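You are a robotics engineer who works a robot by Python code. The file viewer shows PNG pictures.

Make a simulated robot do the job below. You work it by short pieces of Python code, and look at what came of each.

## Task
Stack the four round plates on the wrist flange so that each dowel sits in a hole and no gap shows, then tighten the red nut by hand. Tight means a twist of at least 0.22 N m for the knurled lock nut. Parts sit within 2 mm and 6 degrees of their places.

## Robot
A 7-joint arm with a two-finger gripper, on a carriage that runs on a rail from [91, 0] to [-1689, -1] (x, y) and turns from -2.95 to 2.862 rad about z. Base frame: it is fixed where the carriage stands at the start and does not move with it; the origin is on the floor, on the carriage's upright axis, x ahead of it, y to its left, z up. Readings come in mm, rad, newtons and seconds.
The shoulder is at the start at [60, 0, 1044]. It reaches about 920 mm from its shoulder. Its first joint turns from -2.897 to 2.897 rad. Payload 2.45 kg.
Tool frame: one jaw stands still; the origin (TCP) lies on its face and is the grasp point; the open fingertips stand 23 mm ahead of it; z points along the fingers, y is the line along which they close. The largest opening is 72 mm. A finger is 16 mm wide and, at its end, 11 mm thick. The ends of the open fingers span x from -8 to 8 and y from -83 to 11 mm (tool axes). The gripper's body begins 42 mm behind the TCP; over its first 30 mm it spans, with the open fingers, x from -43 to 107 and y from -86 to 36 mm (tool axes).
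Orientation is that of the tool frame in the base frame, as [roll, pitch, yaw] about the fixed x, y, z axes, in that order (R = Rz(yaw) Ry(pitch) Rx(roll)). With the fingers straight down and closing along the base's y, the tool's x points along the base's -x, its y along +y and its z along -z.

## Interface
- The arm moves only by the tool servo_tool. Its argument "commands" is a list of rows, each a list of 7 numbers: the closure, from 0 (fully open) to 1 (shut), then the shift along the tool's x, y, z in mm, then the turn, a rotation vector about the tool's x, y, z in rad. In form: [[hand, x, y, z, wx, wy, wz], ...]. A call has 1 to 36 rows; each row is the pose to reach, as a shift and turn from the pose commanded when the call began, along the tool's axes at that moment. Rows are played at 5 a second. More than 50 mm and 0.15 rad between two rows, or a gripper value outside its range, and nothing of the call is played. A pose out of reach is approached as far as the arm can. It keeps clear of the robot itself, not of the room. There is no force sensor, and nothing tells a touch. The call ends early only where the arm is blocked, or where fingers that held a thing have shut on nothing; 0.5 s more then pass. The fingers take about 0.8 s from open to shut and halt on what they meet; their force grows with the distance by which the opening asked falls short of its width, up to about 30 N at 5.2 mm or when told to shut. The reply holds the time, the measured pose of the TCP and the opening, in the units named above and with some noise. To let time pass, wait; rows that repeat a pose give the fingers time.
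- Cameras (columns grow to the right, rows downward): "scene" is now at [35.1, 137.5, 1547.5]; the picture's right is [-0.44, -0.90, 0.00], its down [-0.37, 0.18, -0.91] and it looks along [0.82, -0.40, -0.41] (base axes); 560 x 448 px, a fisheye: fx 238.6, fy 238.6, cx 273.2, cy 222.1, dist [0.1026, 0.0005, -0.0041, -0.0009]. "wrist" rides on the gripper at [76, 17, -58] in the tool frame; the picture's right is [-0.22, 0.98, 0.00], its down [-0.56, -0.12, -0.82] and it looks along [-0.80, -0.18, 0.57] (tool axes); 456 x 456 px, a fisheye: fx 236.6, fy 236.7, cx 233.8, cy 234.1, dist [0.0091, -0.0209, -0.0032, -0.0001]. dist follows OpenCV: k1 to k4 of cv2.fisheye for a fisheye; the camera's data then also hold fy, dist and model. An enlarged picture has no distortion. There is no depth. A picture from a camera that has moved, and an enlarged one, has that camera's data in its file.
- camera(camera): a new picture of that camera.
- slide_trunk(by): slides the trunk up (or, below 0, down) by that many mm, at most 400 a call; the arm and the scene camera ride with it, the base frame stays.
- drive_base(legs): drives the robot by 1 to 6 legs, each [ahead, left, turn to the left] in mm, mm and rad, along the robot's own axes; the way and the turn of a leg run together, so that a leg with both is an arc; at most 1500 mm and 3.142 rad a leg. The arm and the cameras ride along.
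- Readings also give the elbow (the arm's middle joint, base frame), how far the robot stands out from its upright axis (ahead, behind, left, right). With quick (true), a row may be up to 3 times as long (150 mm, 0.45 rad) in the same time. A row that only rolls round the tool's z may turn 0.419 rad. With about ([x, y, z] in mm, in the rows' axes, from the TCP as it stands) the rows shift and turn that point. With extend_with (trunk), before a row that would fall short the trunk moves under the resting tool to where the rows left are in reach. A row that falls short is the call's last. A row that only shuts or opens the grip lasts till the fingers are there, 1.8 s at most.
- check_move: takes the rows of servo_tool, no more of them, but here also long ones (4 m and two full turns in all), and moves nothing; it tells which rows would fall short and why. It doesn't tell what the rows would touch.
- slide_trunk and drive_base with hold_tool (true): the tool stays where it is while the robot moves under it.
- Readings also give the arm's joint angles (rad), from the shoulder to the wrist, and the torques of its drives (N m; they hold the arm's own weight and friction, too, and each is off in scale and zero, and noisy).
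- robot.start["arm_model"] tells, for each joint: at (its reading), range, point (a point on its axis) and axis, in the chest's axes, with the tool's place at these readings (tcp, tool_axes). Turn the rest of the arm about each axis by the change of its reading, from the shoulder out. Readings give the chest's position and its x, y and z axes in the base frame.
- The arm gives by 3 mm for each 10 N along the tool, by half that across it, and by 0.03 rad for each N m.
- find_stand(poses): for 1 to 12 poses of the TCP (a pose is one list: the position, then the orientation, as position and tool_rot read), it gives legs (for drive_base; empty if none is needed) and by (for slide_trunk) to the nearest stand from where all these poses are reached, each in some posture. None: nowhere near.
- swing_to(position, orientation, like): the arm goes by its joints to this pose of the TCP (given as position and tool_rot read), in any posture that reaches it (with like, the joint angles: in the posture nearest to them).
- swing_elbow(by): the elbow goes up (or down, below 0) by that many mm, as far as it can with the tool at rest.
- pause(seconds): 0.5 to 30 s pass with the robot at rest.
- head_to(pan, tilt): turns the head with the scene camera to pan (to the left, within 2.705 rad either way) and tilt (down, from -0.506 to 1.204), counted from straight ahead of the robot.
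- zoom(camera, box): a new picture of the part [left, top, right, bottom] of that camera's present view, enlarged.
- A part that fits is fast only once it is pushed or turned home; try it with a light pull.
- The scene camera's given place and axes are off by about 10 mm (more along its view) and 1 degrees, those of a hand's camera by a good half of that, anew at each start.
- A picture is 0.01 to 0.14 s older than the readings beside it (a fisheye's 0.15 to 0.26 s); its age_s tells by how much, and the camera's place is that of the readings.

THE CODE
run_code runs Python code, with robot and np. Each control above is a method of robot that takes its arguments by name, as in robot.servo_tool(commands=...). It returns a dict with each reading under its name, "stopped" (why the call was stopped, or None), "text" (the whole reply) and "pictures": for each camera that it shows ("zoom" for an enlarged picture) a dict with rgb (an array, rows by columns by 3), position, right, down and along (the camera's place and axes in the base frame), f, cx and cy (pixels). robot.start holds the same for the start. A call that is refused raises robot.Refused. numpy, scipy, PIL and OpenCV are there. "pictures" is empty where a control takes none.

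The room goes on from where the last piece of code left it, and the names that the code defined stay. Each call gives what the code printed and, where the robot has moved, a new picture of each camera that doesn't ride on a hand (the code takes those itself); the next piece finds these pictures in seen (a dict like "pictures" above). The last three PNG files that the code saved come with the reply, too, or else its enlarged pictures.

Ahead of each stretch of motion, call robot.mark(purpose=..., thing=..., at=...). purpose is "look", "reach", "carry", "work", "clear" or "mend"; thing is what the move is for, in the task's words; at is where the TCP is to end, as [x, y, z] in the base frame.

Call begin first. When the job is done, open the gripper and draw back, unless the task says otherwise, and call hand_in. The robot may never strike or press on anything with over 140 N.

Request:
begin()

```text
The code runs in /workdir/runs/start0.
clock: 0.0
position: [355.2, -215.2, 1249.8]
tool_rot: [3.141, 0.001, 3.14]
width: 71.8
joint angles: [0.569, 0.0, -0.061, 1.745, -0.506, 1.672, -1.138]
joint torques: [-0.51, -10.83, 1.24, -8.36, -0.14, -0.2, 0.07]
elbow: [89.9, -22.6, 1450.8]
trunk travel left (down, up): [-527.0, 63.0]
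robot x, y, heading: [0.3, -2.8, -0.003]
stands out: [416.0, 1899.0, 220.0, 301.0]
chest position: [-0.9, -0.1, 1044.4]
chest axes: [[1.0, 0.0, 0.0], [0.0, 1.0, 0.0], [0.0, 0.0, 1.0]]
head pan, tilt: [-0.461, 0.426]
at 0 s; pictures: scene
```

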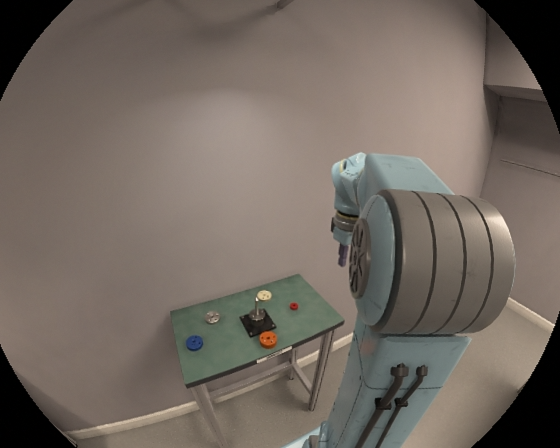

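```python
from PIL import Image
print(robot.start.keys())
print(robot.start['arm_model'])
for k,v in robot.start['pictures'].items(): print(k,{a:b for a,b in v.items() if a!='rgb'})
z=robot.zoom(camera='scene',box=[165,255,355,400])
z2=robot.zoom(camera='scene',box=[230,280,310,360])
w=robot.camera(camera='wrist')
for i,r in enumerate([z,z2,w]):
    for k,v in r['pictures'].items():
        print(k,v['rgb'].shape,{a:b for a,b in v.items() if a!='rgb'})
        Image.fromarray(v['rgb']).save(f'a{i}.png')
```

```text
dict_keys(['stopped', 'text', 'clock', 'position', 'tool_rot', 'width', 'joint angles', 'joint torques', 'elbow', 'trunk travel left (down, up)', 'robot x, y, heading', 'stands out', 'chest position', 'chest axes', 'head pan, tilt', 'pictures', 'arm_model'])
{'at': [0.56985, 0.00035, -0.06161, 1.74533, -0.5058, 1.67272, -1.13726], 'range': [[-2.86234, 2.86234], [-1.46608, 2.05949], [-2.56563, 2.56563], [0.03491, 2.56563], [-2.86234, 2.86234], [-2.86234, 2.86234], [-3.00197, 3.00197]], 'point': [[60.0, 0.0, -168.4], [60.0, 0.0, 0.0], [60.0, 0.0, 121.8], [91.0, -22.6, 405.9], [178.8, -86.9, 425.5], [354.0, -215.0, 387.2], [354.0, -215.0, 317.2]], 'axis': [[0.0, 0.0, -1.0], [0.5395, 0.842, 0.0], [0.0002, -0.0001, 1.0], [0.5904, 0.8071, 0.0], [0.7948, -0.5814, -0.1739], [0.7859, 0.3637, -0.5001], [0.0, 0.0, -1.0]], 'slides': [False, False, False, False, False, False, False], 'tcp': [354.0, -215.0, 205.6], 'tool_axes': [[-1.0, 0.0001, 0.0], [0.0001, 1.0, 0.0], [0.0, 0.0, -1.0]]}
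scene {'position': array([  35.1,  137.5, 1547.5]), 'right': array([-0.444, -0.896,  0.   ]), 'down': array([-0.3703,  0.1835, -0.9106]), 'along': array([ 0.8159, -0.4043, -0.4132]), 'f': 238.6, 'cx': 273.2, 'cy': 222.1, 'fy': 238.6, 'dist': array([ 0.1026,  0.0005, -0.0041, -0.0009]), 'model': 'fisheye', 'age_s': 0.196}
wrist {'position': array([ 278.7, -198.2, 1307.4]), 'right': array([2.173e-01, 9.761e-01, 2.000e-04]), 'down': array([ 0.559 , -0.1246,  0.8198]), 'along': array([ 0.8003, -0.1781, -0.5726]), 'f': 236.6, 'cx': 233.8, 'cy': 234.1, 'fy': 236.7, 'dist': array([ 0.0091, -0.0209, -0.0032, -0.0001]), 'model': 'fisheye', 'age_s': 0.244}
zoom (560, 560, 3) {'position': array([  35.1,  137.5, 1547.5]), 'right': array([-0.444, -0.896,  0.   ]), 'down': array([-0.3703,  0.1835, -0.9106]), 'along': array([ 0.8159, -0.4043, -0.4132]), 'f': 581.8, 'cx': 322.3, 'cy': -25.5, 'age_s': 0.196}
zoom (560, 560, 3) {'position': array([  35.1,  137.5, 1547.5]), 'right': array([-0.444, -0.896,  0.   ]), 'down': array([-0.3703,  0.1835, -0.9106]), 'along': array([ 0.8159, -0.4043, -0.4132]), 'f': 1450.3, 'cx': 301.6, 'cy': -356.9, 'age_s': 0.196}
wrist (456, 456, 3) {'position': array([ 278.7, -198.2, 1307.4]), 'right': array([2.173e-01, 9.761e-01, 2.000e-04]), 'down': array([ 0.559 , -0.1246,  0.8198]), 'along': array([ 0.8003, -0.1781, -0.5726]), 'f': 236.6, 'cx': 233.8, 'cy': 234.1, 'fy': 236.7, 'dist': array([ 0.0091, -0.0209, -0.0032, -0.0001]), 'model': 'fisheye', 'age_s': 0.244}
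at 0 s; pictures: a0.png, a1.png, a2.png
```

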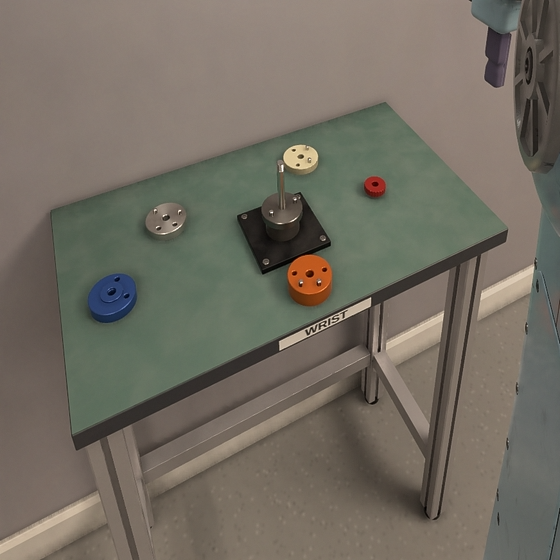

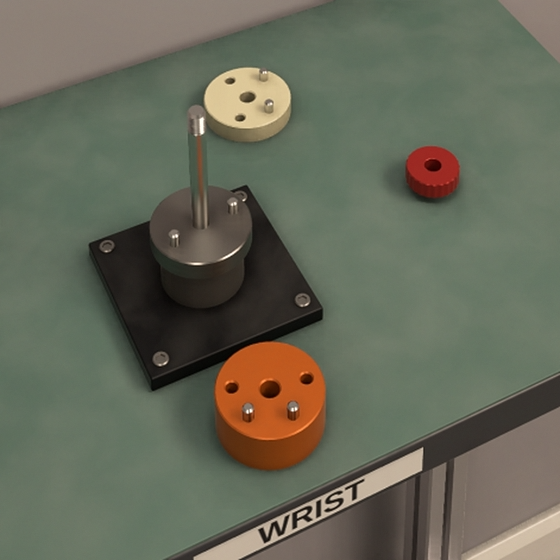

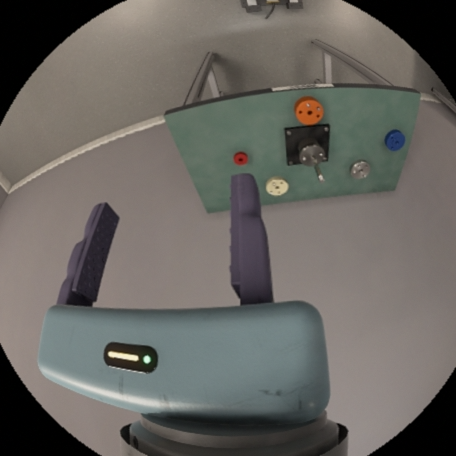

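```python
import cv2, pickle
from scipy.spatial.transform import Rotation as Rot
from scipy.optimize import least_squares
def zm(cam,cx,cy,h):
    r=robot.zoom(camera=cam,box=[cx-h,cy-h,cx+h,cy+h]); return r['pictures']['zoom']
def mont(ps,name,cols=2):
    ims=[p['rgb'] if isinstance(p,dict) else p for p in ps]
    while len(ims)%cols: ims.append(np.zeros_like(ims[0]))
    Image.fromarray(np.vstack([np.hstack(ims[i:i+cols]) for i in range(0,len(ims),cols)])).save(name)
S={}
for n,(x,y,h) in dict(blue=(195,343,14),steel=(213,317,14),cream=(264,296,14),orange=(268,340,14),flange=(257,311,18),nut=(294,306,14)).items():
    S[n]=zm('scene',x,y,h)
    print(n,S[n]['f'],S[n]['cx'],S[n]['cy'])
mont([S[k] for k in ['blue','steel']],'a0.png')
mont([S[k] for k in ['cream','orange']],'a1.png')
mont([S[k] for k in ['flange','nut']],'a2.png')
```

```text
blue 2089.1 1033.5 -883.8
steel 2089.1 839.3 -600.8
cream 2089.1 363.6 -384.5
orange 2089.1 328.6 -818.6
flange 2089.1 429.3 -530.4
nut 2089.1 90.2 -481.1
at 0 s; pictures: a0.png, a1.png, a2.png
```

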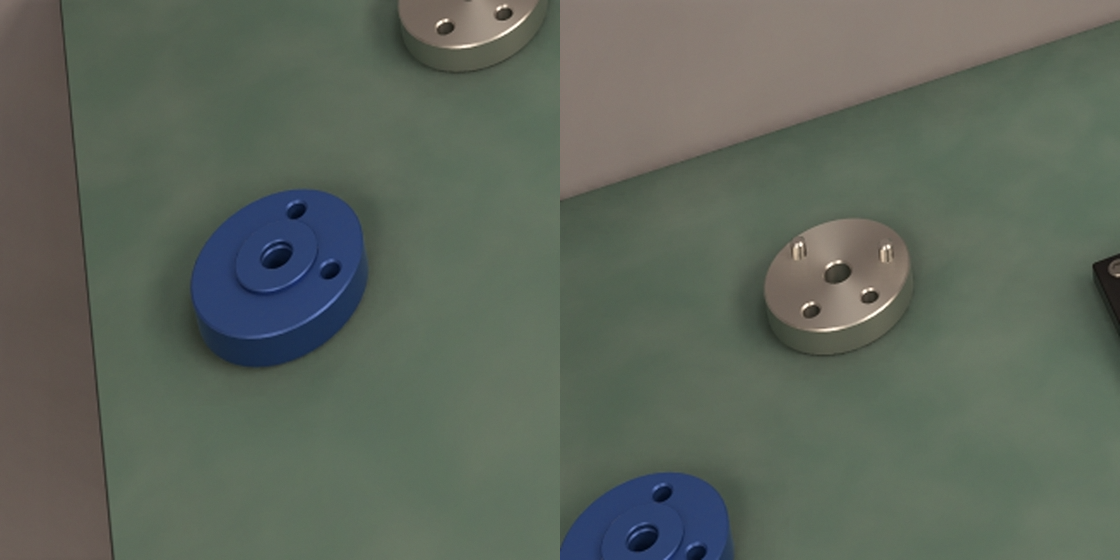

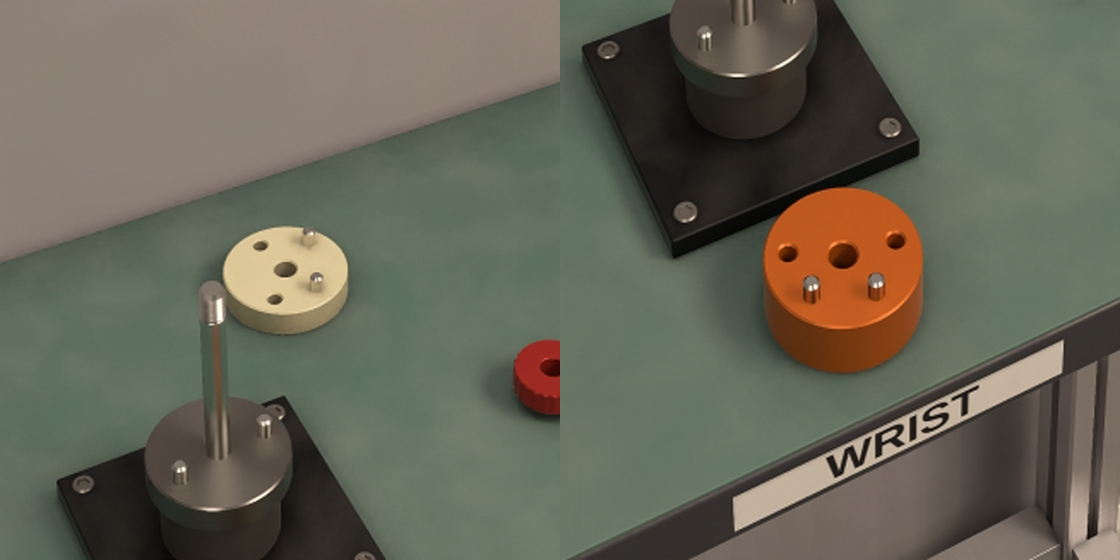

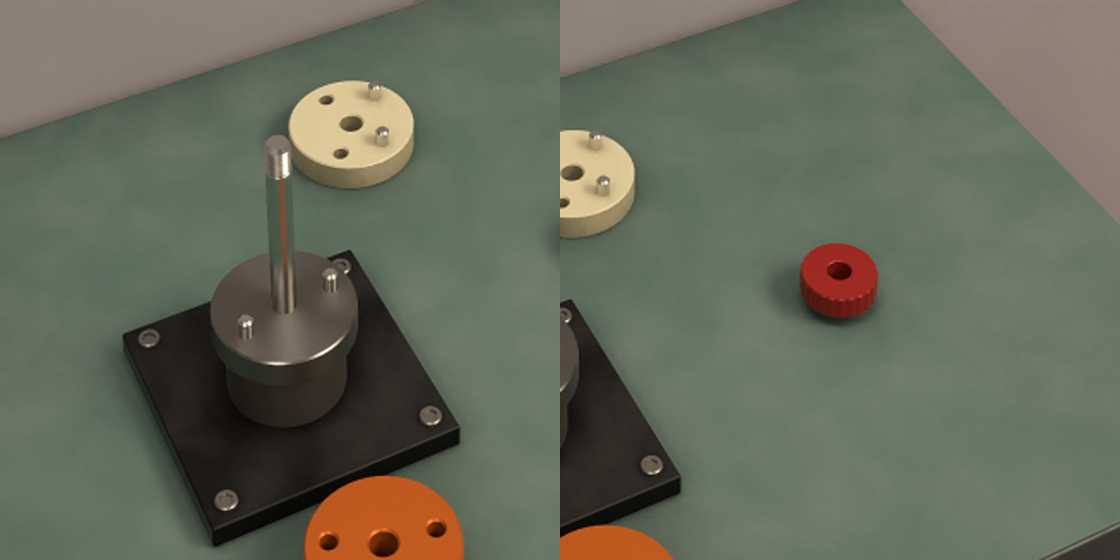

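```python
W={}
for n,(x,y,h) in dict(blue=(395,140,14),steel=(360,170,14),cream=(277,186,14),orange=(309,112,14),flange=(313,158,18),nut=(241,158,14)).items():
    W[n]=zm('wrist',x,y,h)
    print(n,W[n]['f'],W[n]['cx'],W[n]['cy'],W[n]['position'],W[n]['along'])
mont([W[k] for k in ['blue','steel']],'a0.png')
mont([W[k] for k in ['cream','orange']],'a1.png')
mont([W[k] for k in ['flange','nut']],'a2.png')
```

```text
blue 1701.1 -1282.2 1112.2 [ 278.7 -198.2 1307.4] [ 0.8003 -0.1781 -0.5726]
steel 1701.1 -815.3 759.8 [ 278.7 -198.2 1307.4] [ 0.8003 -0.1781 -0.5726]
cream 1701.1 -93.3 584.5 [ 278.7 -198.2 1307.4] [ 0.8003 -0.1781 -0.5726]
orange 1701.1 -398.3 1240.5 [ 278.7 -198.2 1307.4] [ 0.8003 -0.1781 -0.5726]
flange 1701.1 -394.9 826.3 [ 278.7 -198.2 1307.4] [ 0.8003 -0.1781 -0.5726]
nut 1701.1 173.2 797.3 [ 278.7 -198.2 1307.4] [ 0.8003 -0.1781 -0.5726]
at 0 s; pictures: a0.png, a1.png, a2.png
```

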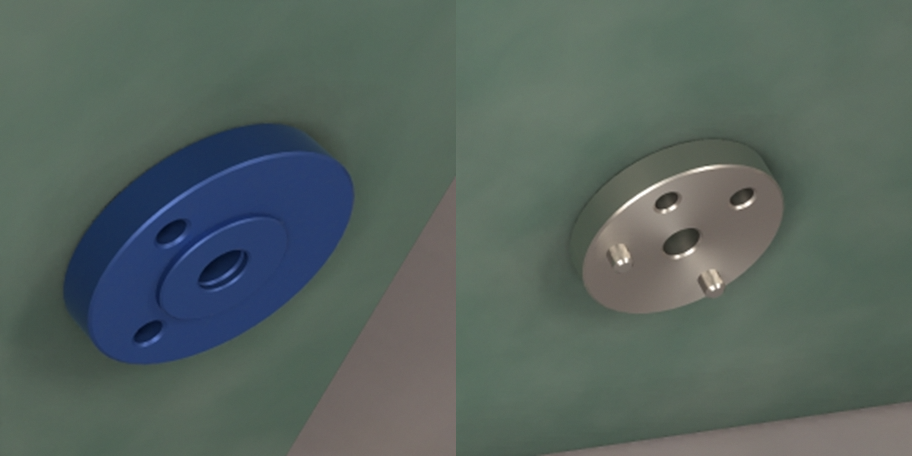

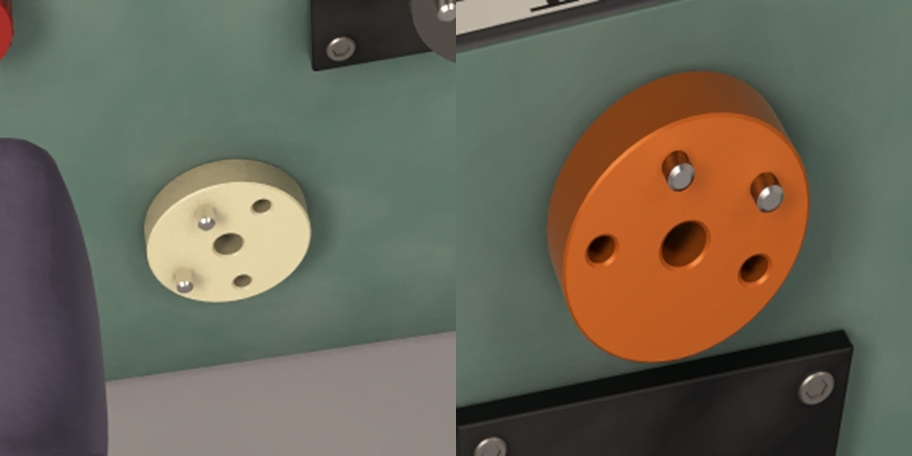

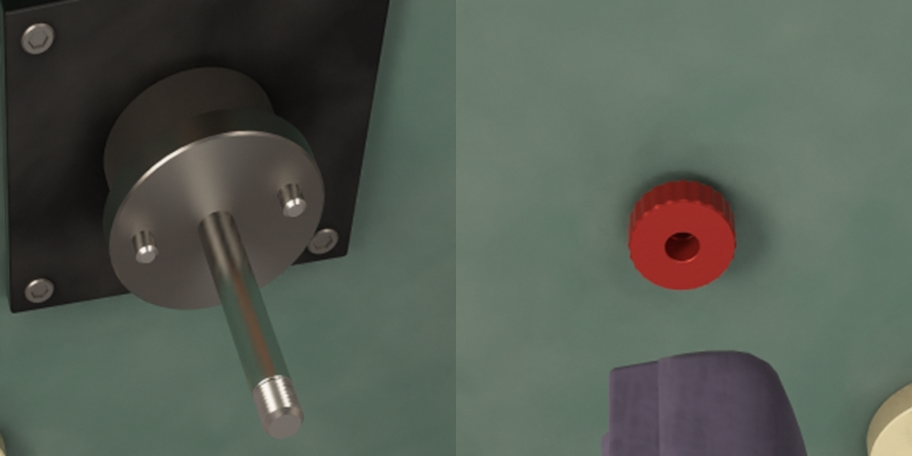

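```python
np.set_printoptions(precision=3,suppress=True,linewidth=150)
def ray(p,u,v):
    x=(u-p['cx'])/p['f']; y=(v-p['cy'])/p.get('fy',p['f'])
    if p.get('model')=='fisheye':
        td=np.hypot(x,y); t=td; k=p['dist']
        for _ in range(30): t=td/(1+k[0]*t**2+k[1]*t**4+k[2]*t**6+k[3]*t**8)
        d=np.sin(t)*(x*p['right']+y*p['down'])/max(td,1e-9)+np.cos(t)*p['along']
    else: d=x*p['right']+y*p['down']+p['along']
    return np.array(p['position'],float),d/np.linalg.norm(d)
def tri(rs):
    A=sum(np.eye(3)-np.outer(d,d) for o,d in rs); b=sum((np.eye(3)-np.outer(d,d))@o for o,d in rs)
    X=np.linalg.solve(A,b); return X,[np.linalg.norm(np.cross(X-o,d)) for o,d in rs]
def onz(p,u,v,z):
    o,d=ray(p,u,v); return o+d*(z-o[2])/d[2]
F={'blue':{'c':((276,254),(223,269)),'h1':((330,269),(173,233)),'h2':((296,209),(149,333))},
'steel':{'c':((276.5,271.5),(225.5,242)),'h1':((251,310.5),(286,198)),'h2':((309.5,295.5),(211,202)),'d1':((238,241),(258,290)),'d2':((326,244),(166,264))},
'cream':{'c':((285.5,269),(228,243.5)),'h1':((260.5,245.5),(242,281)),'h2':((275,299),(261,206)),'d1':((309,231.5),(185,287)),'d2':((317,276),(207,224))},
'orange':{'c':((283,255),(229,244)),'h1':((228,253),(298,269)),'h2':((336,240),(145,249)),'d1':((251,282),(314,198)),'d2':((317,279.5),(225,177))},
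'flange':{'top':((278,144),(283,422)),'d1':((245,320),(294,208)),'d2':((330,273),(146,255)),'s1':((149,339),(323,241)),'s2':((431,415),(37,38)),'s3':((341,266),(39,290))},
'nut':{'c':((279,270),(226,246))}}
P0={}
for n in F:
    for k,(a,b) in F[n].items():
        X,e=tri([ray(S[n],*a),ray(W[n],*b)]); P0[n,k]=X; print(n,k,X,np.round(e[0],1))
for n in F:
    c=P0[n,'c' if n!='flange' else 'top']
    for k in F[n]:
        if k[0] in 'hd':
            d=P0[n,k]-c; print(n,k,round(np.hypot(*d[:2]),1),round(np.degrees(np.arctan2(d[1],d[0])),1))
```

```text
blue c [618.336 152.273 853.617] 6.5
blue h1 [605.389 135.635 851.567] 6.3
blue h2 [637.019 143.022 850.558] 6.3
steel c [716.101  61.309 846.048] 6.7
steel h1 [700.412  75.239 846.659] 6.3
steel h2 [696.793  51.858 846.979] 6.5
steel d1 [732.871  73.187 853.272] 6.5
steel d2 [714.238  40.152 853.631] 6.6
cream c [ 750.28  -177.835  840.989] 7.1
cream h1 [ 772.021 -173.987  839.983] 6.9
cream h2 [ 733.073 -164.74   841.96 ] 7.1
cream d1 [ 762.436 -195.781  847.759] 6.9
cream d2 [ 729.348 -184.968  850.692] 7.1
orange c [518.737 -88.269 865.054] 7.1
orange h1 [529.396 -70.615 863.84 ] 7.1
orange h2 [ 515.296 -108.599  865.497] 7.2
orange d1 [508.563 -70.881 872.264] 7.2
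orange d2 [498.239 -92.349 873.59 ] 7.0
flange top [621.305 -90.173 968.727] 7.0
flange d1 [613.364 -71.073 893.482] 7.1
flange d2 [ 620.747 -111.238  893.299] 7.2
flange s1 [665.755 -46.321 845.112] 6.7
flange s2 [ 573.284 -134.708  850.468] 7.4
flange s3 [ 665.582 -135.378  845.602] 7.3
nut c [ 628.23  -255.362  852.2  ] 7.9
blue h1 21.1 -127.9
blue h2 20.8 -26.3
steel h1 21.0 138.4
steel h2 21.5 -153.9
steel d1 20.6 35.3
steel d2 21.2 -95.0
cream h1 22.1 10.0
cream h2 21.6 142.7
cream d1 21.7 -55.9
cream d2 22.1 -161.2
orange h1 20.6 58.9
orange h2 20.6 -99.6
orange d1 20.1 120.3
orange d2 20.9 -168.7
flange d1 20.7 112.6
flange d2 21.1 -91.5
at 0 s; pictures: none, as the robot has not moved
```

```python
rs=[robot.camera(camera='wrist') for _ in range(6)]
print(rs[0].keys()); print(rs[0]['text'])
for r in rs: print(r.get('clock'),r.get('position'),r.get('tool_rot'),r.get('joint angles'),r.get('joint torques'),r['pictures']['wrist']['position'],r['pictures']['wrist']['along'])
AM=robot.start['arm_model']
def fk(q):
    R=np.eye(3); t=np.zeros(3); ax=[];pt=[]
    for i in range(7):
        a=np.array(AM['axis'][i],float); a/=np.linalg.norm(a); p=np.array(AM['point'][i],float)
        ax.append(R@a); pt.append(R@p+t)
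        Ri=Rot.from_rotvec(a*(q[i]-AM['at'][i])).as_matrix()
        t=R@(p-Ri@p)+t; R=R@Ri
    return R@np.array(AM['tcp'])+t, R@np.array(AM['tool_axes']).T, np.array(ax),np.array(pt)
print(fk(robot.start['joint angles'])[:2])
z=zm('wrist',170,250,130); Image.fromarray(z['rgb']).resize((912,912),Image.LANCZOS).save('a0.png')
z=zm('scene',345,235,40); Image.fromarray(z['rgb']).save('a1.png')
```

```text
dict_keys(['stopped', 'text', 'taken', 'pictures'])
taken
None None None None None [ 278.7 -198.2 1307.4] [ 0.8   -0.178 -0.573]
None None None None None [ 278.7 -198.2 1307.4] [ 0.8   -0.178 -0.573]
None None None None None [ 278.7 -198.2 1307.4] [ 0.8   -0.178 -0.573]
None None None None None [ 278.7 -198.2 1307.4] [ 0.8   -0.178 -0.573]
None None None None None [ 278.7 -198.2 1307.4] [ 0.8   -0.178 -0.573]
None None None None None [ 278.7 -198.2 1307.4] [ 0.8   -0.178 -0.573]
(array([ 354.333, -214.702,  205.835]), array([[-1.   , -0.002,  0.001],
       [-0.002,  1.   , -0.001],
       [-0.001, -0.001, -1.   ]]))
at 0 s; pictures: a0.png, a1.png
```

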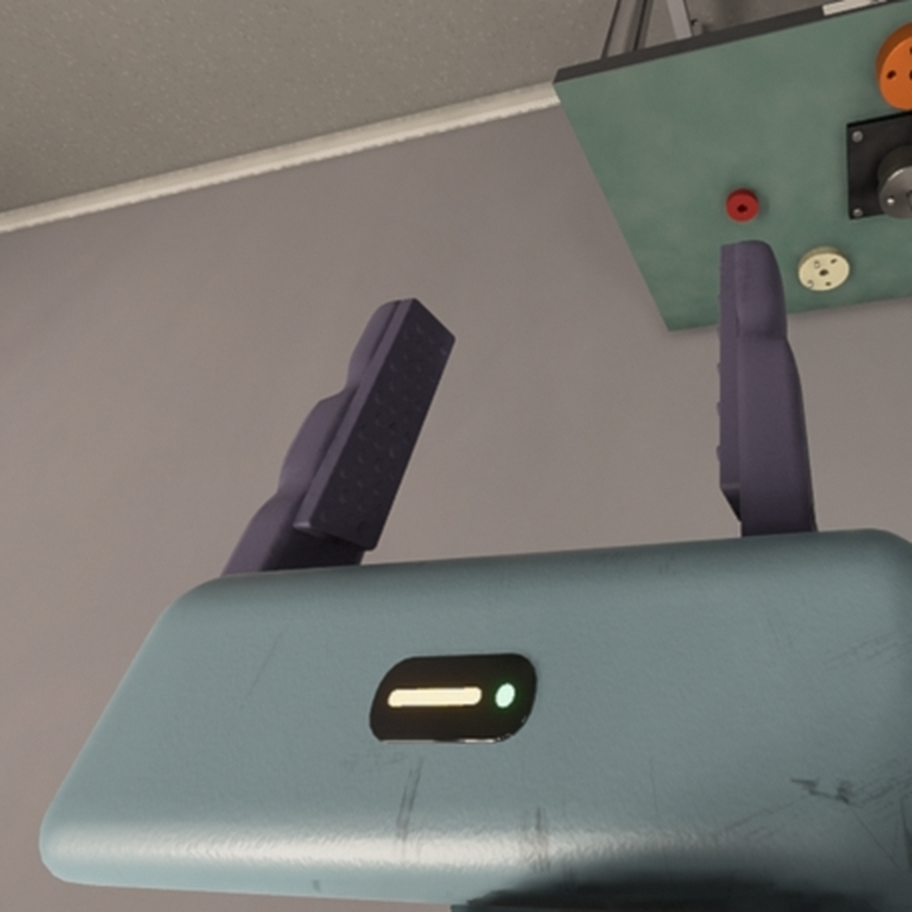

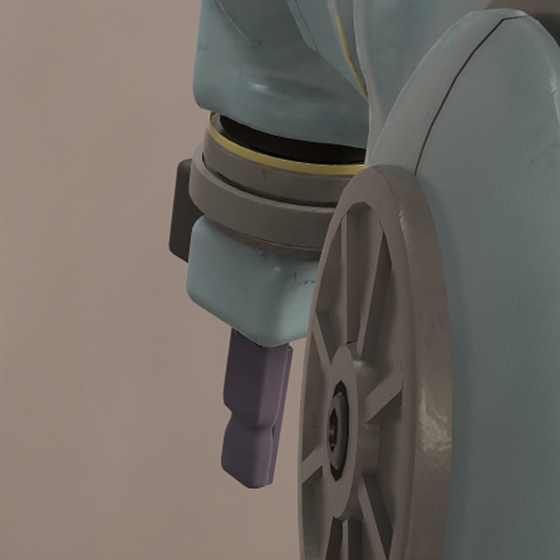

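```python
def camR(p):
    M=np.array([p['right'],p['down'],p['along']]).T
    U,_,Vt=np.linalg.svd(M); return U@Vt
def corr(p,c):
    # c: 6-vector (shift, rotvec) in camera axes
    R=camR(p); q=dict(p); q['position']=p['position']+R@c[:3]; R2=R@Rot.from_rotvec(c[3:]).as_matrix()
    q['right'],q['down'],q['along']=R2.T; return q
def proj(p,X):
    X=np.atleast_2d(X); d=(X-p['position'])@camR(p)
    if p.get('model')=='fisheye':
        r=np.hypot(d[:,0],d[:,1]); t=np.arctan2(r,d[:,2]); k=p['dist']; td=t*(1+k[0]*t**2+k[1]*t**4+k[2]*t**6+k[3]*t**8)
        return np.c_[p['cx']+p['f']*td*d[:,0]/r,p['cy']+p['fy']*td*d[:,1]/r]
    return np.c_[p['cx']+p['f']*d[:,0]/d[:,2],p['cy']+p['f']*d[:,1]/d[:,2]]
keys=list(P0)
def res(x):
    cs,cw=x[:6],x[6:12]; P=dict(zip(keys,x[12:].reshape(-1,3))); r=[]
    for (n,k) in keys:
        a,b=F[n][k]; r+=list(proj(corr(S[n],cs),P[n,k])[0]-a); r+=list(proj(corr(W[n],cw),P[n,k])[0]-b)
    for n in F:
        for a,b in [('h1','h2'),('d1','d2'),('s1','s2'),('s2','s3')]+([('c','h1')] if n!='blue' else []):
            if (n,a) in P and (n,b) in P: r.append((P[n,a][2]-P[n,b][2])*10)
    r+=list(cs/[7,7,12,.012,.012,.012]); r+=list(cw/[4,4,6,.007,.007,.007])
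    return np.array(r)
s=least_squares(res,np.r_[np.zeros(12),np.ravel([P0[k] for k in keys])]); cs,cw=s.x[:6],s.x[6:12]; print(cs,cw,np.sqrt(np.mean(s.fun**2)))
P1=dict(zip(keys,s.x[12:].reshape(-1,3)))
for k in keys: print(k,P1[k])
def circ(c,r,n=90,a0=0,a1=360):
    a=np.radians(np.linspace(a0,a1,n)); return np.c_[c[0]+r*np.cos(a),c[1]+r*np.sin(a),np.full(n,c[2])]
def draw(p,curves,sc=2,col=(0,255,255)):
    im=cv2.resize(p['rgb'],None,fx=sc,fy=sc,interpolation=cv2.INTER_CUBIC)
    for C in curves:
        for u in (proj(p,C)+.5)*sc-.5:
            if np.all(np.abs(u)<1e4): cv2.circle(im,(int(round(u[0])),int(round(u[1]))),1,col,-1)
    return im
def rad(p,c,uv): return [round(np.linalg.norm((onz(p,u,v,c[2])-c)[:2]),1) for u,v in uv]
print('orange',rad(corr(W['orange'],cw),P1['orange','c'],[(352,195),(190,361),(106,270),(285,114)]))
print('steel',rad(corr(W['steel'],cw),P1['steel','c'],[(328,205),(180,313),(127,272),(275,165)]))
print('cream',rad(corr(W['cream'],cw),P1['cream','c'],[(311,232),(220,302),(147,252),(240,182)]))
print('nut',rad(corr(W['nut'],cw),P1['nut','c'],[(280,246),(226,290),(173,246)]))
```

```text
[ 1.988  8.309 -5.616 -0.001  0.007  0.006] [0.227 2.842 0.461 0.002 0.004 0.003] 0.2652847596099148
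('blue', 'c') [611.698 151.047 856.515]
('blue', 'h1') [599.208 134.805 853.93 ]
('blue', 'h2') [629.873 141.59  853.926]
('steel', 'c') [705.748  59.518 851.451]
('steel', 'h1') [691.011  73.567 851.454]
('steel', 'h2') [687.495  50.489 851.457]
('steel', 'd1') [722.116  71.104 858.879]
('steel', 'd2') [703.861  38.583 858.878]
('cream', 'c') [ 734.289 -176.127  849.958]
('cream', 'h1') [ 754.606 -172.248  849.958]
('cream', 'h2') [ 718.49  -163.407  849.957]
('cream', 'd1') [ 744.249 -193.41   858.428]
('cream', 'd2') [ 714.757 -183.272  858.43 ]
('orange', 'c') [515.107 -87.602 861.909]
('orange', 'h1') [525.17  -70.004 861.905]
('orange', 'h2') [ 511.795 -108.027  861.905]
('orange', 'd1') [504.744 -70.194 869.516]
('orange', 'd2') [495.093 -91.627 869.519]
('flange', 'top') [611.921 -90.504 971.876]
('flange', 'd1') [605.853 -71.11  895.533]
('flange', 'd2') [ 612.745 -110.993  895.534]
('flange', 's1') [656.625 -46.605 849.192]
('flange', 's2') [ 568.167 -134.228  849.197]
('flange', 's3') [ 656.138 -134.768  849.2  ]
('nut', 'c') [ 620.132 -254.066  853.532]
orange [np.float64(29.0), np.float64(29.4), np.float64(29.9), np.float64(29.4)]
steel [np.float64(29.4), np.float64(29.3), np.float64(29.5), np.float64(29.6)]
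cream [np.float64(29.9), np.float64(30.2), np.float64(29.5), np.float64(29.3)]
nut [np.float64(17.2), np.float64(17.0), np.float64(17.0)]
at 0 s; pictures: none, as the robot has not moved
```

```python
sc=corr(robot.start['pictures']['scene'],cs)
for uv in [(80,440),(150,422),(195,410),(300,367)]: print('wall foot',onz(sc,*uv,0))
for uv in [(171,311),(299,274),(344,319),(186,384)]: print('table corner',onz(sc,*uv,838))
def Rtool(psi,tilt=0):
    return Rot.from_euler('z',psi,degrees=True).as_matrix()@np.diag([-1.,1,-1])@Rot.from_euler('y',tilt,degrees=True).as_matrix()
def eul(R): return Rot.from_matrix(R).as_euler('xyz')
def pose(c,psi,tilt=0,off=(0,-30,23)):
    R=Rtool(psi,tilt); return np.array(c,float)-R@np.array(off,float),R
cmdP=np.array([354.5,-215.1,1249.8]); cmdR=Rtool(0)
def rel(P,R,h): return [float(h)]+list(map(float,cmdR.T@(P-cmdP)))+list(map(float,Rot.from_matrix(cmdR.T@R).as_rotvec()))
plan=[((516,-88,855),30),((613,-90,1010),-119),((613,-90,905),-119),((710,60,1000),-119),((710,60,841),-119),((650,0,1000),-20),((613,-90,1000),75),((742,-177,1000),0),((742,-177,841),0),((613,-90,1000),88),((613,151,1000),60),((613,151,842),60),((613,-90,1000),117),((622,-254,1000),120),((622,-254,842),120),((613,-90,1000),120)]
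r=robot.check_move(commands=[rel(*pose(c,p),0) for c,p in plan]); print(r['text'])
r=robot.find_stand(poses=[list(map(float,np.r_[pose(c,p)[0],eul(pose(c,p)[1])])) for c,p in plan[:12]]); print(r['text'])
```

```text
wall foot [ 791.845 1039.447    0.   ]
wall foot [809.278 573.863   0.   ]
wall foot [798.565 287.141   0.   ]
wall foot [ 798.39  -457.096    0.   ]
table corner [815.519 210.293 838.   ]
table corner [ 807.412 -395.502  838.   ]
table corner [ 472.259 -393.214  838.   ]
table corner [470.834 212.594 838.   ]
every row is in reach
legs: [[88.3, 0.1, 0.0]]
by: 0.0
at 0 s; pictures: scene
```

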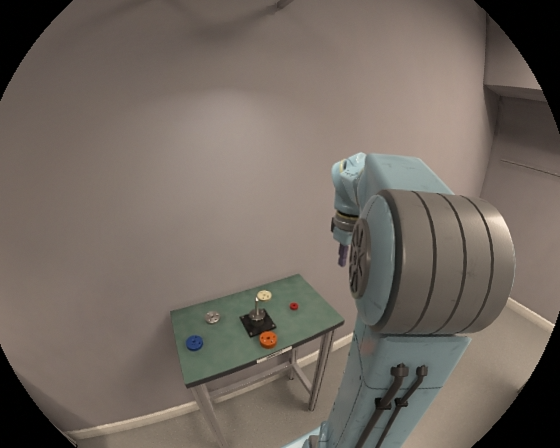

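```python
from scipy.interpolate import PchipInterpolator
LOG=[]
cur=dict(c=cmdP+cmdR@np.array([0,-30,23.]),psi=0.,tilt=0.,h=0.); OFF=np.array([0,-30,23.])
def send(poses,hs,**kw):
    global cmdP,cmdR,last
    rows=[rel(P,R,h) for (P,R),h in zip(poses,hs)]
    last=robot.servo_tool(commands=rows,**kw)
    cmdP,cmdR=poses[-1][0].copy(),poses[-1][1].copy()
    w=robot.camera(camera='wrist')['pictures']['wrist']
    Rm=Rot.from_euler('xyz',last['tool_rot']).as_matrix()
    LOG.append(dict(cmdP=cmdP.copy(),cmdR=cmdR.copy(),P=np.array(last['position']),R=Rm,w=w,q=last['joint angles'],tau=last['joint torques'],width=last['width']))
    print(len(rows),'rows; stopped:',last['stopped'],'t',last['clock'],'cmd',cmdP,'err',np.array(last['position'])-cmdP,'roterr',Rot.from_matrix(Rm@cmdR.T).as_rotvec(),'w',last['width'])
    print(' q',last['joint angles'],'tau',last['joint torques'],'chest',last['chest position'])
    return last
def go(wps,v=40,w=0.135,nmin=2,dry=False):
    # wps: list of dicts with any of c (point between the fingertips), psi, tilt, h
    global cur
    st=[dict(cur)]
    for d in wps: st.append({**st[-1],**d})
    Y=np.array([np.r_[s['c'],s['psi'],s['tilt'],s['h']] for s in st],float)
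    seg=np.maximum(np.maximum(np.linalg.norm(np.diff(Y[:,:3],axis=0),axis=1)/v,np.radians(np.linalg.norm(np.diff(Y[:,3:5],axis=0),axis=1))/w),1e-3)
    T=np.r_[0,np.cumsum(seg)]; f=PchipInterpolator(T,Y); tt=np.linspace(0,T[-1],600); YY=f(tt)
    PP=np.array([pose(y[:3],y[3],y[4],OFF)[0] for y in YY])
    ds=np.maximum(np.maximum(np.linalg.norm(np.diff(PP,axis=0),axis=1)/v,np.radians(np.linalg.norm(np.diff(YY[:,3:5],axis=0),axis=1))/w),1e-7)
    s=np.r_[0,np.cumsum(ds)]; n=nmin
    while True:
        i=np.arange(n); wt=np.minimum(1,np.minimum(i+1,n-i)/2.5)
        if wt.sum()>=s[-1]: break
        n+=1
    ys=f(np.interp(np.cumsum(wt)/wt.sum()*s[-1],s,tt)); ys[-1]=Y[-1]
    poses=[pose(y[:3],y[3],y[4],OFF) for y in ys]; hs=np.clip(ys[:,5],0,1)
    if dry:
        print(ys); print(robot.check_move(commands=[rel(P,R,h) for (P,R),h in zip(poses,hs)])['text']); return
    r=send(poses,hs); cur=st[-1]; cur['c']=np.array(cur['c'],float); return r
def mark(p,t,c,psi,tilt=0): robot.mark(purpose=p,thing=t,at=[float(x) for x in pose(c,psi,tilt,OFF)[0]])
mark('reach','orange plate',(516,-88,853),60)
go([dict(c=(512,-90,985),psi=60)])
print(last['text'])
Image.fromarray(LOG[-1]['w']['rgb']).resize((912,912),Image.LANCZOS).save('a0.png')
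```

```text
10 rows; stopped: None t 2.5 cmd [ 486.019  -75.    1008.   ] err [-1.019  1.1    0.2  ] roterr [-0.005 -0.002  0.003] w 71.8
 q [0.318, 0.386, 0.185, 2.033, -0.332, 0.848, -1.337] tau [0.06, -18.1, 1.72, -6.03, -0.01, -0.36, 0.1] chest [-1.0, -0.1, 1044.4]
clock: 2.5
position: [485.0, -73.9, 1008.2]
tool_rot: [-3.137, -0.003, -2.091]
width: 71.8
joint angles: [0.318, 0.386, 0.185, 2.033, -0.332, 0.848, -1.337]
joint torques: [0.06, -18.1, 1.72, -6.03, -0.01, -0.36, 0.1]
elbow: [242.0, -54.0, 1405.7]
joints allow a turn about the tool's z of: [6.283, -2.269]
trunk travel left (down, up): [-527.0, 63.0]
robot x, y, heading: [0.3, -2.8, -0.003]
stands out: [563.0, 1899.0, 220.0, 218.0]
chest position: [-1.0, -0.1, 1044.4]
chest axes: [[1.0, 0.0, 0.0001], [0.0, 1.0, 0.0], [-0.0001, 0.0, 1.0]]
head pan, tilt: [-0.461, 0.426]
at 3 s; pictures: scene, a0.png
```

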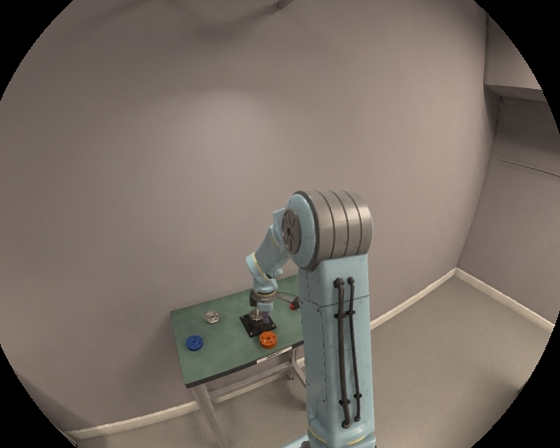

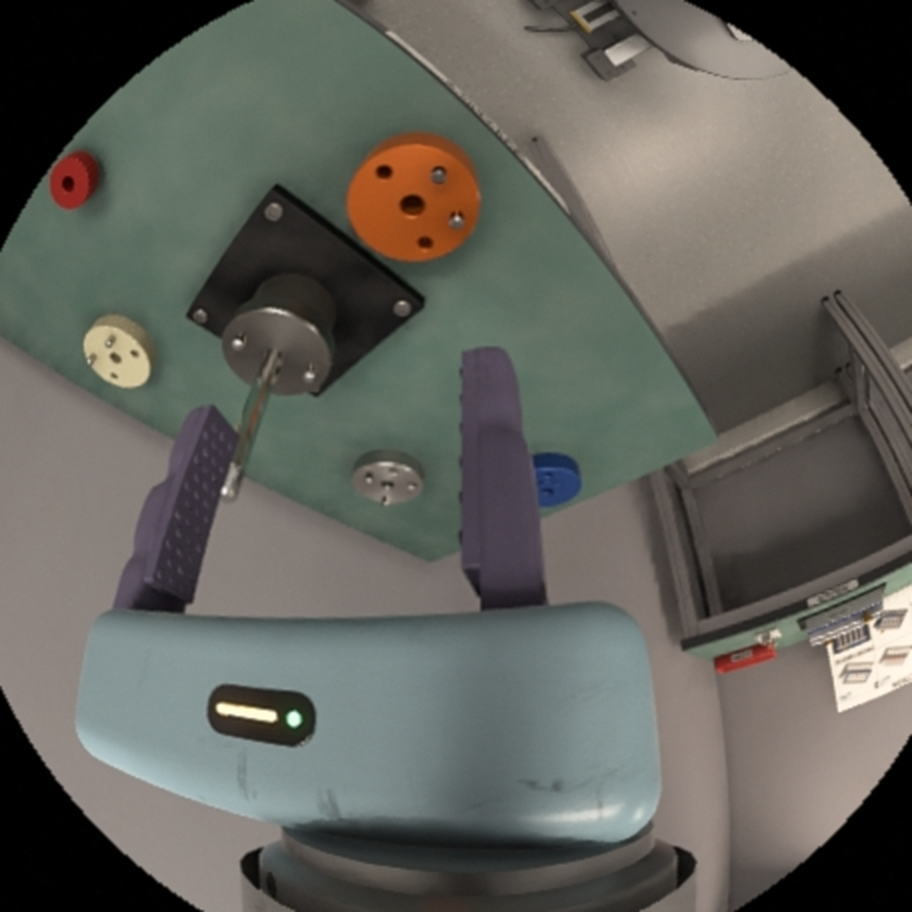

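```python
V=[dict(W)]   # views: name -> zoom picture
def zoomat(X,r,cam='wrist',c=None):
    p=robot.camera(camera=cam)['pictures'][cam]; p=corr(p,(cw if cam=='wrist' else cs) if c is None else c)
    X=np.array(X,float); D=np.random.RandomState(0).randn(200,3); D/=np.linalg.norm(D,axis=1)[:,None]
    uv=proj(p,X+r*D); lo,hi=uv.min(0),uv.max(0); H,Wd=p['rgb'].shape[:2]
    lo=np.maximum(lo,0); hi=np.minimum(hi,[Wd-1,H-1])
    return robot.zoom(camera=cam,box=[int(lo[0]),int(lo[1]),int(hi[0])+1,int(hi[1])+1])['pictures']['zoom']
def up(p,s=2): return cv2.resize(p['rgb'],None,fx=s,fy=s,interpolation=cv2.INTER_CUBIC)
v={}
v['orange']=zoomat((517,-88,857),42); v['flange']=zoomat((615,-90,885),42); v['rod']=zoomat((615,-90,965),22); v['base']=zoomat((615,-90,850),78)
v['steel']=zoomat((710,60,850),45); v['cream']=zoomat((740,-177,848),45); v['nut']=zoomat((623,-255,848),25)
V.append(v)
mont([v[k] for k in ['orange','flange','rod','base']],'a0.png')
mont([v[k] for k in ['steel','cream','nut']],'a1.png')
g=zoomat((490,-85,1050),110,'scene'); Image.fromarray(up(g)).save('a2.png'); G1=g
for k in v: print(k,v[k]['f'],v[k]['cx'],v[k]['cy'],v[k]['position'],v[k]['along'])
```

```text
orange 779.1 397.5 759.9 [ 431.5 -129.9 1064.2] [ 0.553  0.602 -0.576]
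flange 990.9 734.7 516.7 [ 431.5 -129.9 1064.2] [ 0.553  0.602 -0.576]
rod 1570.2 1192.4 181.3 [ 431.5 -129.9 1064.2] [ 0.553  0.602 -0.576]
base 528.9 518.4 471.5 [ 431.5 -129.9 1064.2] [ 0.553  0.602 -0.576]
steel 1701.1 575.0 171.7 [ 431.5 -129.9 1064.2] [ 0.553  0.602 -0.576]
cream 795.0 1052.1 488.5 [ 431.5 -129.9 1064.2] [ 0.553  0.602 -0.576]
nut 323.2 693.0 693.0 [ 431.5 -129.9 1064.2] [ 0.553  0.602 -0.576]
at 3 s; pictures: a0.png, a1.png, a2.png
```

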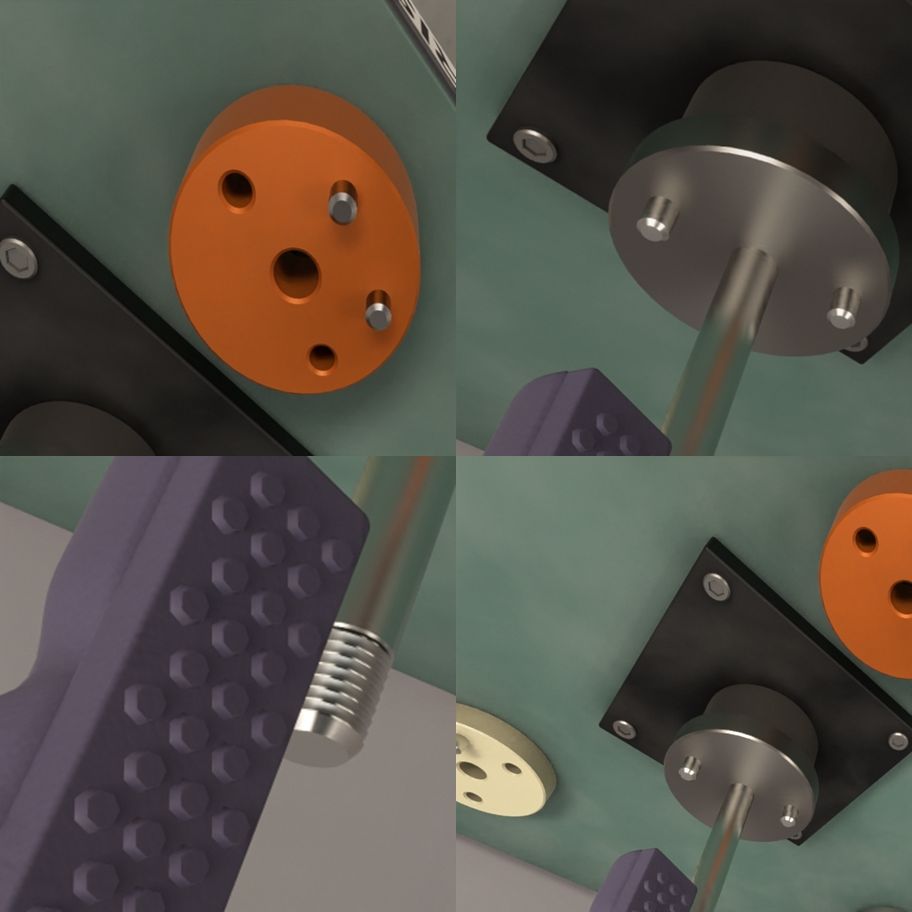

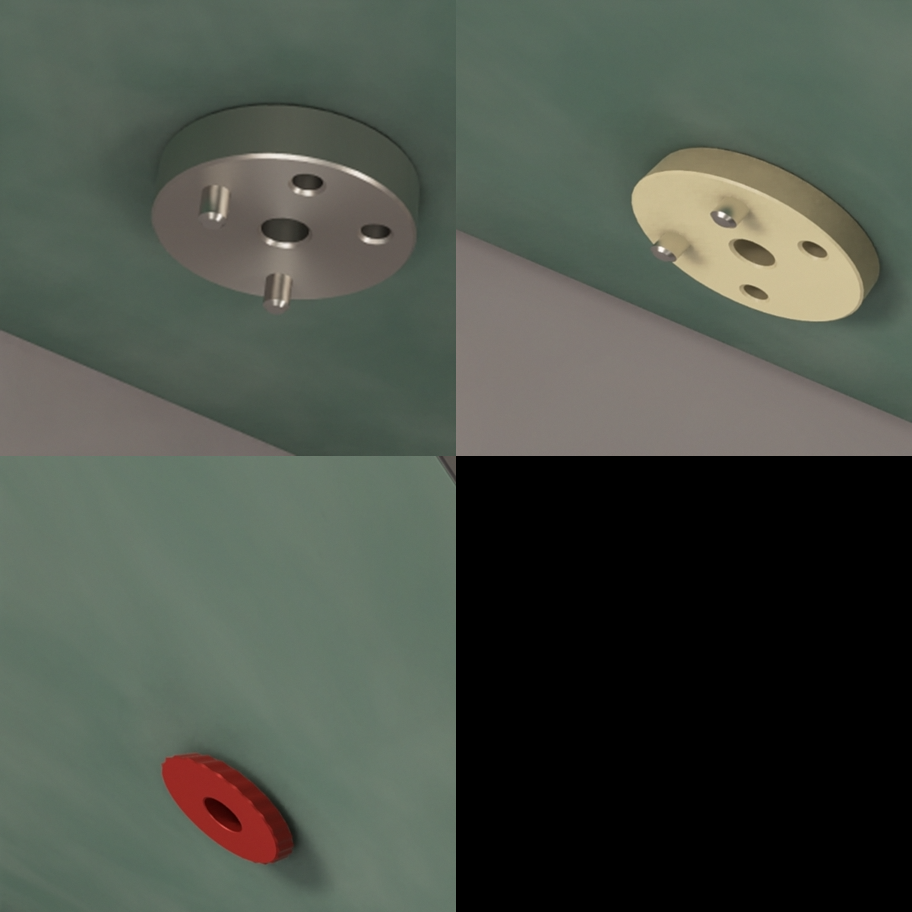

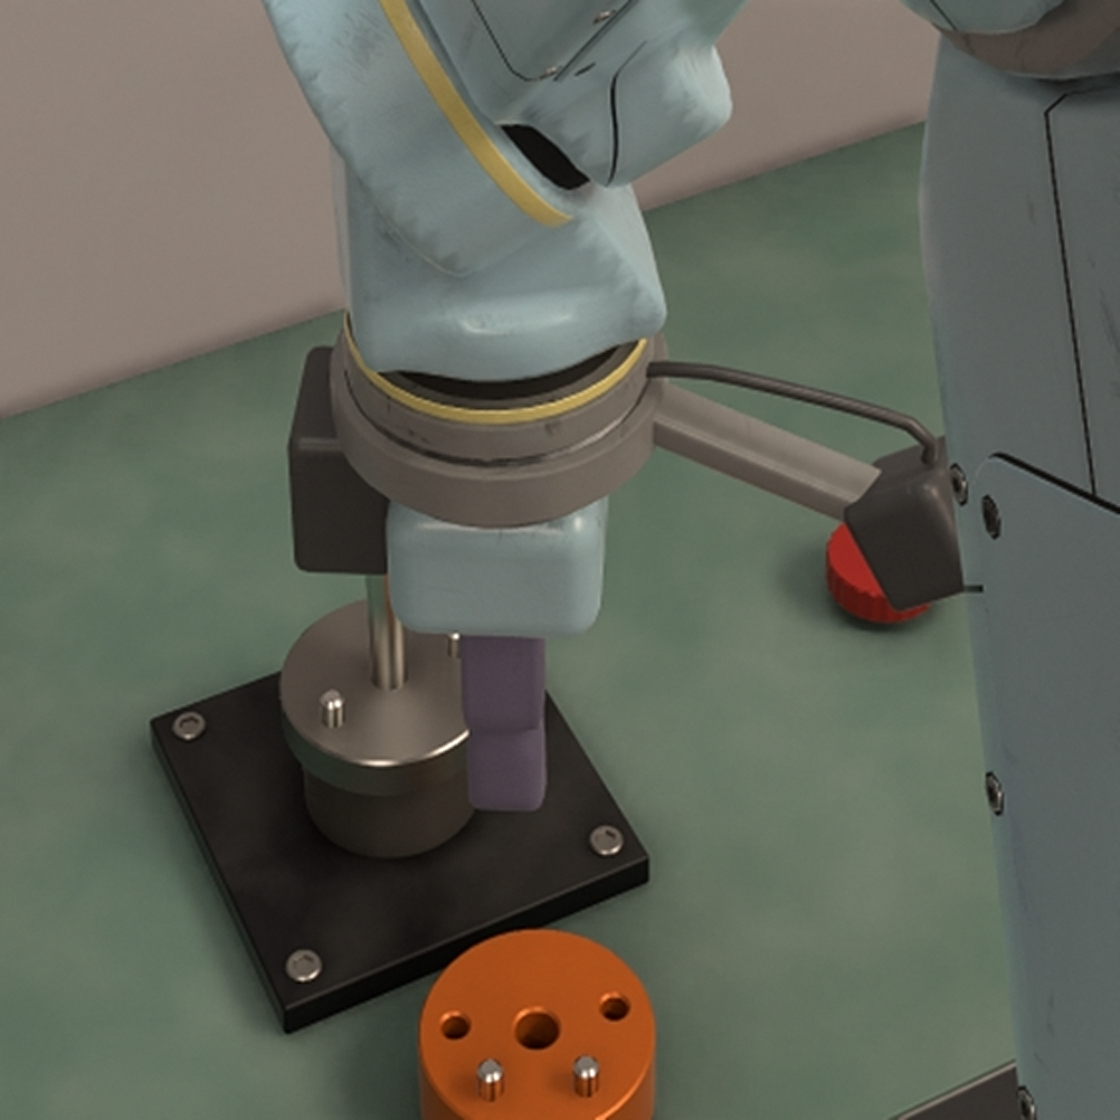

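```python
OBS=[]  # (view id, pic, key, uv)
for (n,k) in keys:
    a,b=F[n][k]; OBS.append(('s',S[n],(n,k),a)); OBS.append((0,W[n],(n,k),b))
OBS.append(('s',S['flange'],('flange','s4'),(226,500))); OBS.append((0,W['orange'],('flange','s4'),(361,388)))
def add(vi,pic,n,**kw):
    for k,uv in kw.items(): OBS.append((vi,V[vi][pic],(n,k),uv))
add(1,'orange','orange',c=(296.5,275),h2=(237,191),h1=(322.5,359.5),d2=(343,211),d1=(378.5,319))
add(1,'orange','flange',s2=(18,258)); add(1,'flange','flange',d2=(196,232),d1=(386,321),s3=(79,146)); add(1,'rod','flange',top=(319,295)); add(1,'base','flange',s4=(442,285))
add(1,'steel','steel',c=(285,233),h2=(307,185),h1=(375,234),d2=(212,224),d1=(276,310))
add(1,'cream','cream',c=(299,252),h2=(359,249),h1=(300,292),d2=(269,221),d1=(205,256)); add(1,'nut','nut',c=(223,359))
P1['flange','s4']=np.array([568,-46,849.])
def BA(sp=0.4,sr=0.0015,show=True):
    global cs,cw,P1,DV
    ks=list(dict.fromkeys(o[2] for o in OBS)); vs=sorted({o[0] for o in OBS if o[0]!='s'}); nv=len(vs)
    def un(x): return x[:6],x[6:12],dict(zip(vs,x[12:12+6*nv].reshape(-1,6))),dict(zip(ks,x[12+6*nv:].reshape(-1,3)))
    def res(x):
        a,b,dv,P=un(x); r=[]
        for vi,p,k,uv in OBS: r+=list((proj(corr(p,a if vi=='s' else b+dv[vi]),P[k])[0]-uv)/0.7)
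        for n in F:
            for i,j in [('h1','h2'),('d1','d2'),('s1','s2'),('s2','s3'),('s3','s4')]+([('c','h1')] if n!='blue' else []):
                if (n,i) in P and (n,j) in P: r.append((P[n,i][2]-P[n,j][2])*10)
        r+=list(a/[7,7,12,.012,.012,.012]); r+=list(b/[4,4,6,.007,.007,.007])
        for d in dv.values(): r+=list(d/[sp,sp,sp,sr,sr,sr])
        return np.array(r)
    s=least_squares(res,np.r_[cs,cw,np.zeros(6*nv),np.ravel([P1[k] for k in ks])],x_scale='jac',loss='soft_l1')
    cs,cw,DV,P=un(s.x); P1.update(P); sd=np.sqrt(np.diag(np.linalg.inv(s.jac.T@s.jac)))
    print('cs',cs,'cw',cw[:3],cw[3:]*1000,'sd',sd[6:9],sd[9:12]*1000,'rms',np.sqrt(np.mean(s.fun**2)))
    for k,d in DV.items(): print(k,d[:3],d[3:]*1000)
    for o,e in zip(OBS,s.fun[:2*len(OBS)].reshape(-1,2)):
        if np.hypot(*e)>2.5: print('big',o[0],o[2],e*.7)
    if show:
        for k in ks: print(k,P[k])
BA()
for L in LOG+[dict(P=np.array(robot.start['position']),R=Rot.from_euler('xyz',robot.start['tool_rot']).as_matrix(),w=W['nut'])]:
    print(L['R'].T@(L['w']['position']-L['P']),Rot.from_matrix(L['R'].T@camR(L['w'])).as_rotvec()*1000)
```

```text
cs [ 8.412  8.654 -7.203 -0.002  0.008  0.006] cw [-3.253  0.227 -6.729] [3.614 5.961 3.689] sd [1.248 3.695 3.244] [2.349 6.712 4.902] rms 0.8185728279851221
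0 [ 0.022 -0.024 -0.023] [ 0.224 -0.218  0.103]
1 [-0.048  0.026  0.003] [-0.074  0.442  0.047]
big 0 ('flange', 'top') [ 5.172 -0.2  ]
('blue', 'c') [598.421 146.012 865.043]
('blue', 'h1') [586.104 129.976 862.491]
('blue', 'h2') [616.329 136.678 862.486]
('steel', 'c') [691.207  55.725 859.713]
('steel', 'h1') [676.728  69.577 859.72 ]
('steel', 'h2') [673.231  46.8   859.728]
('steel', 'd1') [706.717  67.024 868.107]
('steel', 'd2') [688.894  34.928 868.105]
('cream', 'c') [ 719.205 -176.725  858.029]
('cream', 'h1') [ 739.267 -172.878  858.029]
('cream', 'h2') [ 703.654 -164.136  858.027]
('cream', 'd1') [ 728.59  -193.835  867.346]
('cream', 'd2') [ 699.104 -183.498  867.335]
('orange', 'c') [503.421 -89.773 869.707]
('orange', 'h1') [513.392 -72.18  869.707]
('orange', 'h2') [ 500.228 -109.799  869.707]
('orange', 'd1') [493.371 -72.339 877.257]
('orange', 'd2') [483.806 -93.475 877.263]
('flange', 'top') [597.555 -91.833 979.948]
('flange', 'd1') [592.548 -73.13  903.619]
('flange', 'd2') [ 599.354 -112.575  903.617]
('flange', 's1') [642.804 -49.017 857.511]
('flange', 's2') [ 555.436 -135.566  857.514]
('flange', 's3') [ 642.181 -136.03   857.515]
('nut', 'c') [ 606.16  -253.51   862.442]
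('flange', 's4') [556.247 -48.528 857.51 ]
[ 75.352  18.331 -55.859] [-682.862 -850.135 1637.396]
[ 76.469  16.912 -57.666] [-682.517 -850.824 1632.841]
at 3 s; pictures: none, as the robot has not moved
```

```python
for k,p in last['pictures'].items(): print(k,p['position'],p['along'],p['right'],p['age_s'])
print(LOG[-1]['w']['position'],LOG[-1]['w']['along'],LOG[-1]['w']['right']); print(V[1]['orange']['position'],V[1]['nut']['position'], robot.camera(camera='wrist')['pictures']['wrist']['position'])
# camera-in-tool as given (from the start view)
Ttc=Rtool(0).T@(W['nut']['position']-np.array([354.6,-215.1,1249.8])); Rtc=Rtool(0).T@camR(W['nut'])
def toolof(p):
    R=camR(p)@Rtc.T; return p['position']-R@Ttc,R
def line(a,b,n=30): return np.linspace(a,b,n)
w=robot.camera(camera='wrist')['pictures']['wrist']; Pt,Rt=toolof(w); print(Pt,Rot.from_matrix(Rt@cmdR.T).as_rotvec()*1000)
FM=robot.zoom(camera='wrist',box=[35,195,155,315])['pictures']['zoom']; FF=robot.zoom(camera='wrist',box=[180,165,325,310])['pictures']['zoom']
def fingers(Pt,Rt,wd=72):
    C=[]
    for y in (0,-wd):
        C+=[line((8,y,-23),(8,y,23)),line((-8,y,-23),(-8,y,23)),line((8,y,23),(-8,y,23),12),line((8,y,23),(8,y+(11 if y==0 else -11),23),10)]
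    return [c@Rt.T+Pt for c in C]
mont([draw(corr(p,cw),fingers(Pt,Rt)) for p in (FM,FF)],'a0.png')
```

```text
[ 431.5 -129.9 1064.2] [ 0.553  0.602 -0.576] [-0.738  0.675 -0.003]
[ 431.5 -129.9 1064.2] [ 431.5 -129.9 1064.2] [ 431.5 -129.9 1064.2]
[ 484.     -72.832 1006.31 ] [-5.095 -0.03   1.531]
at 3 s; pictures: a0.png
```

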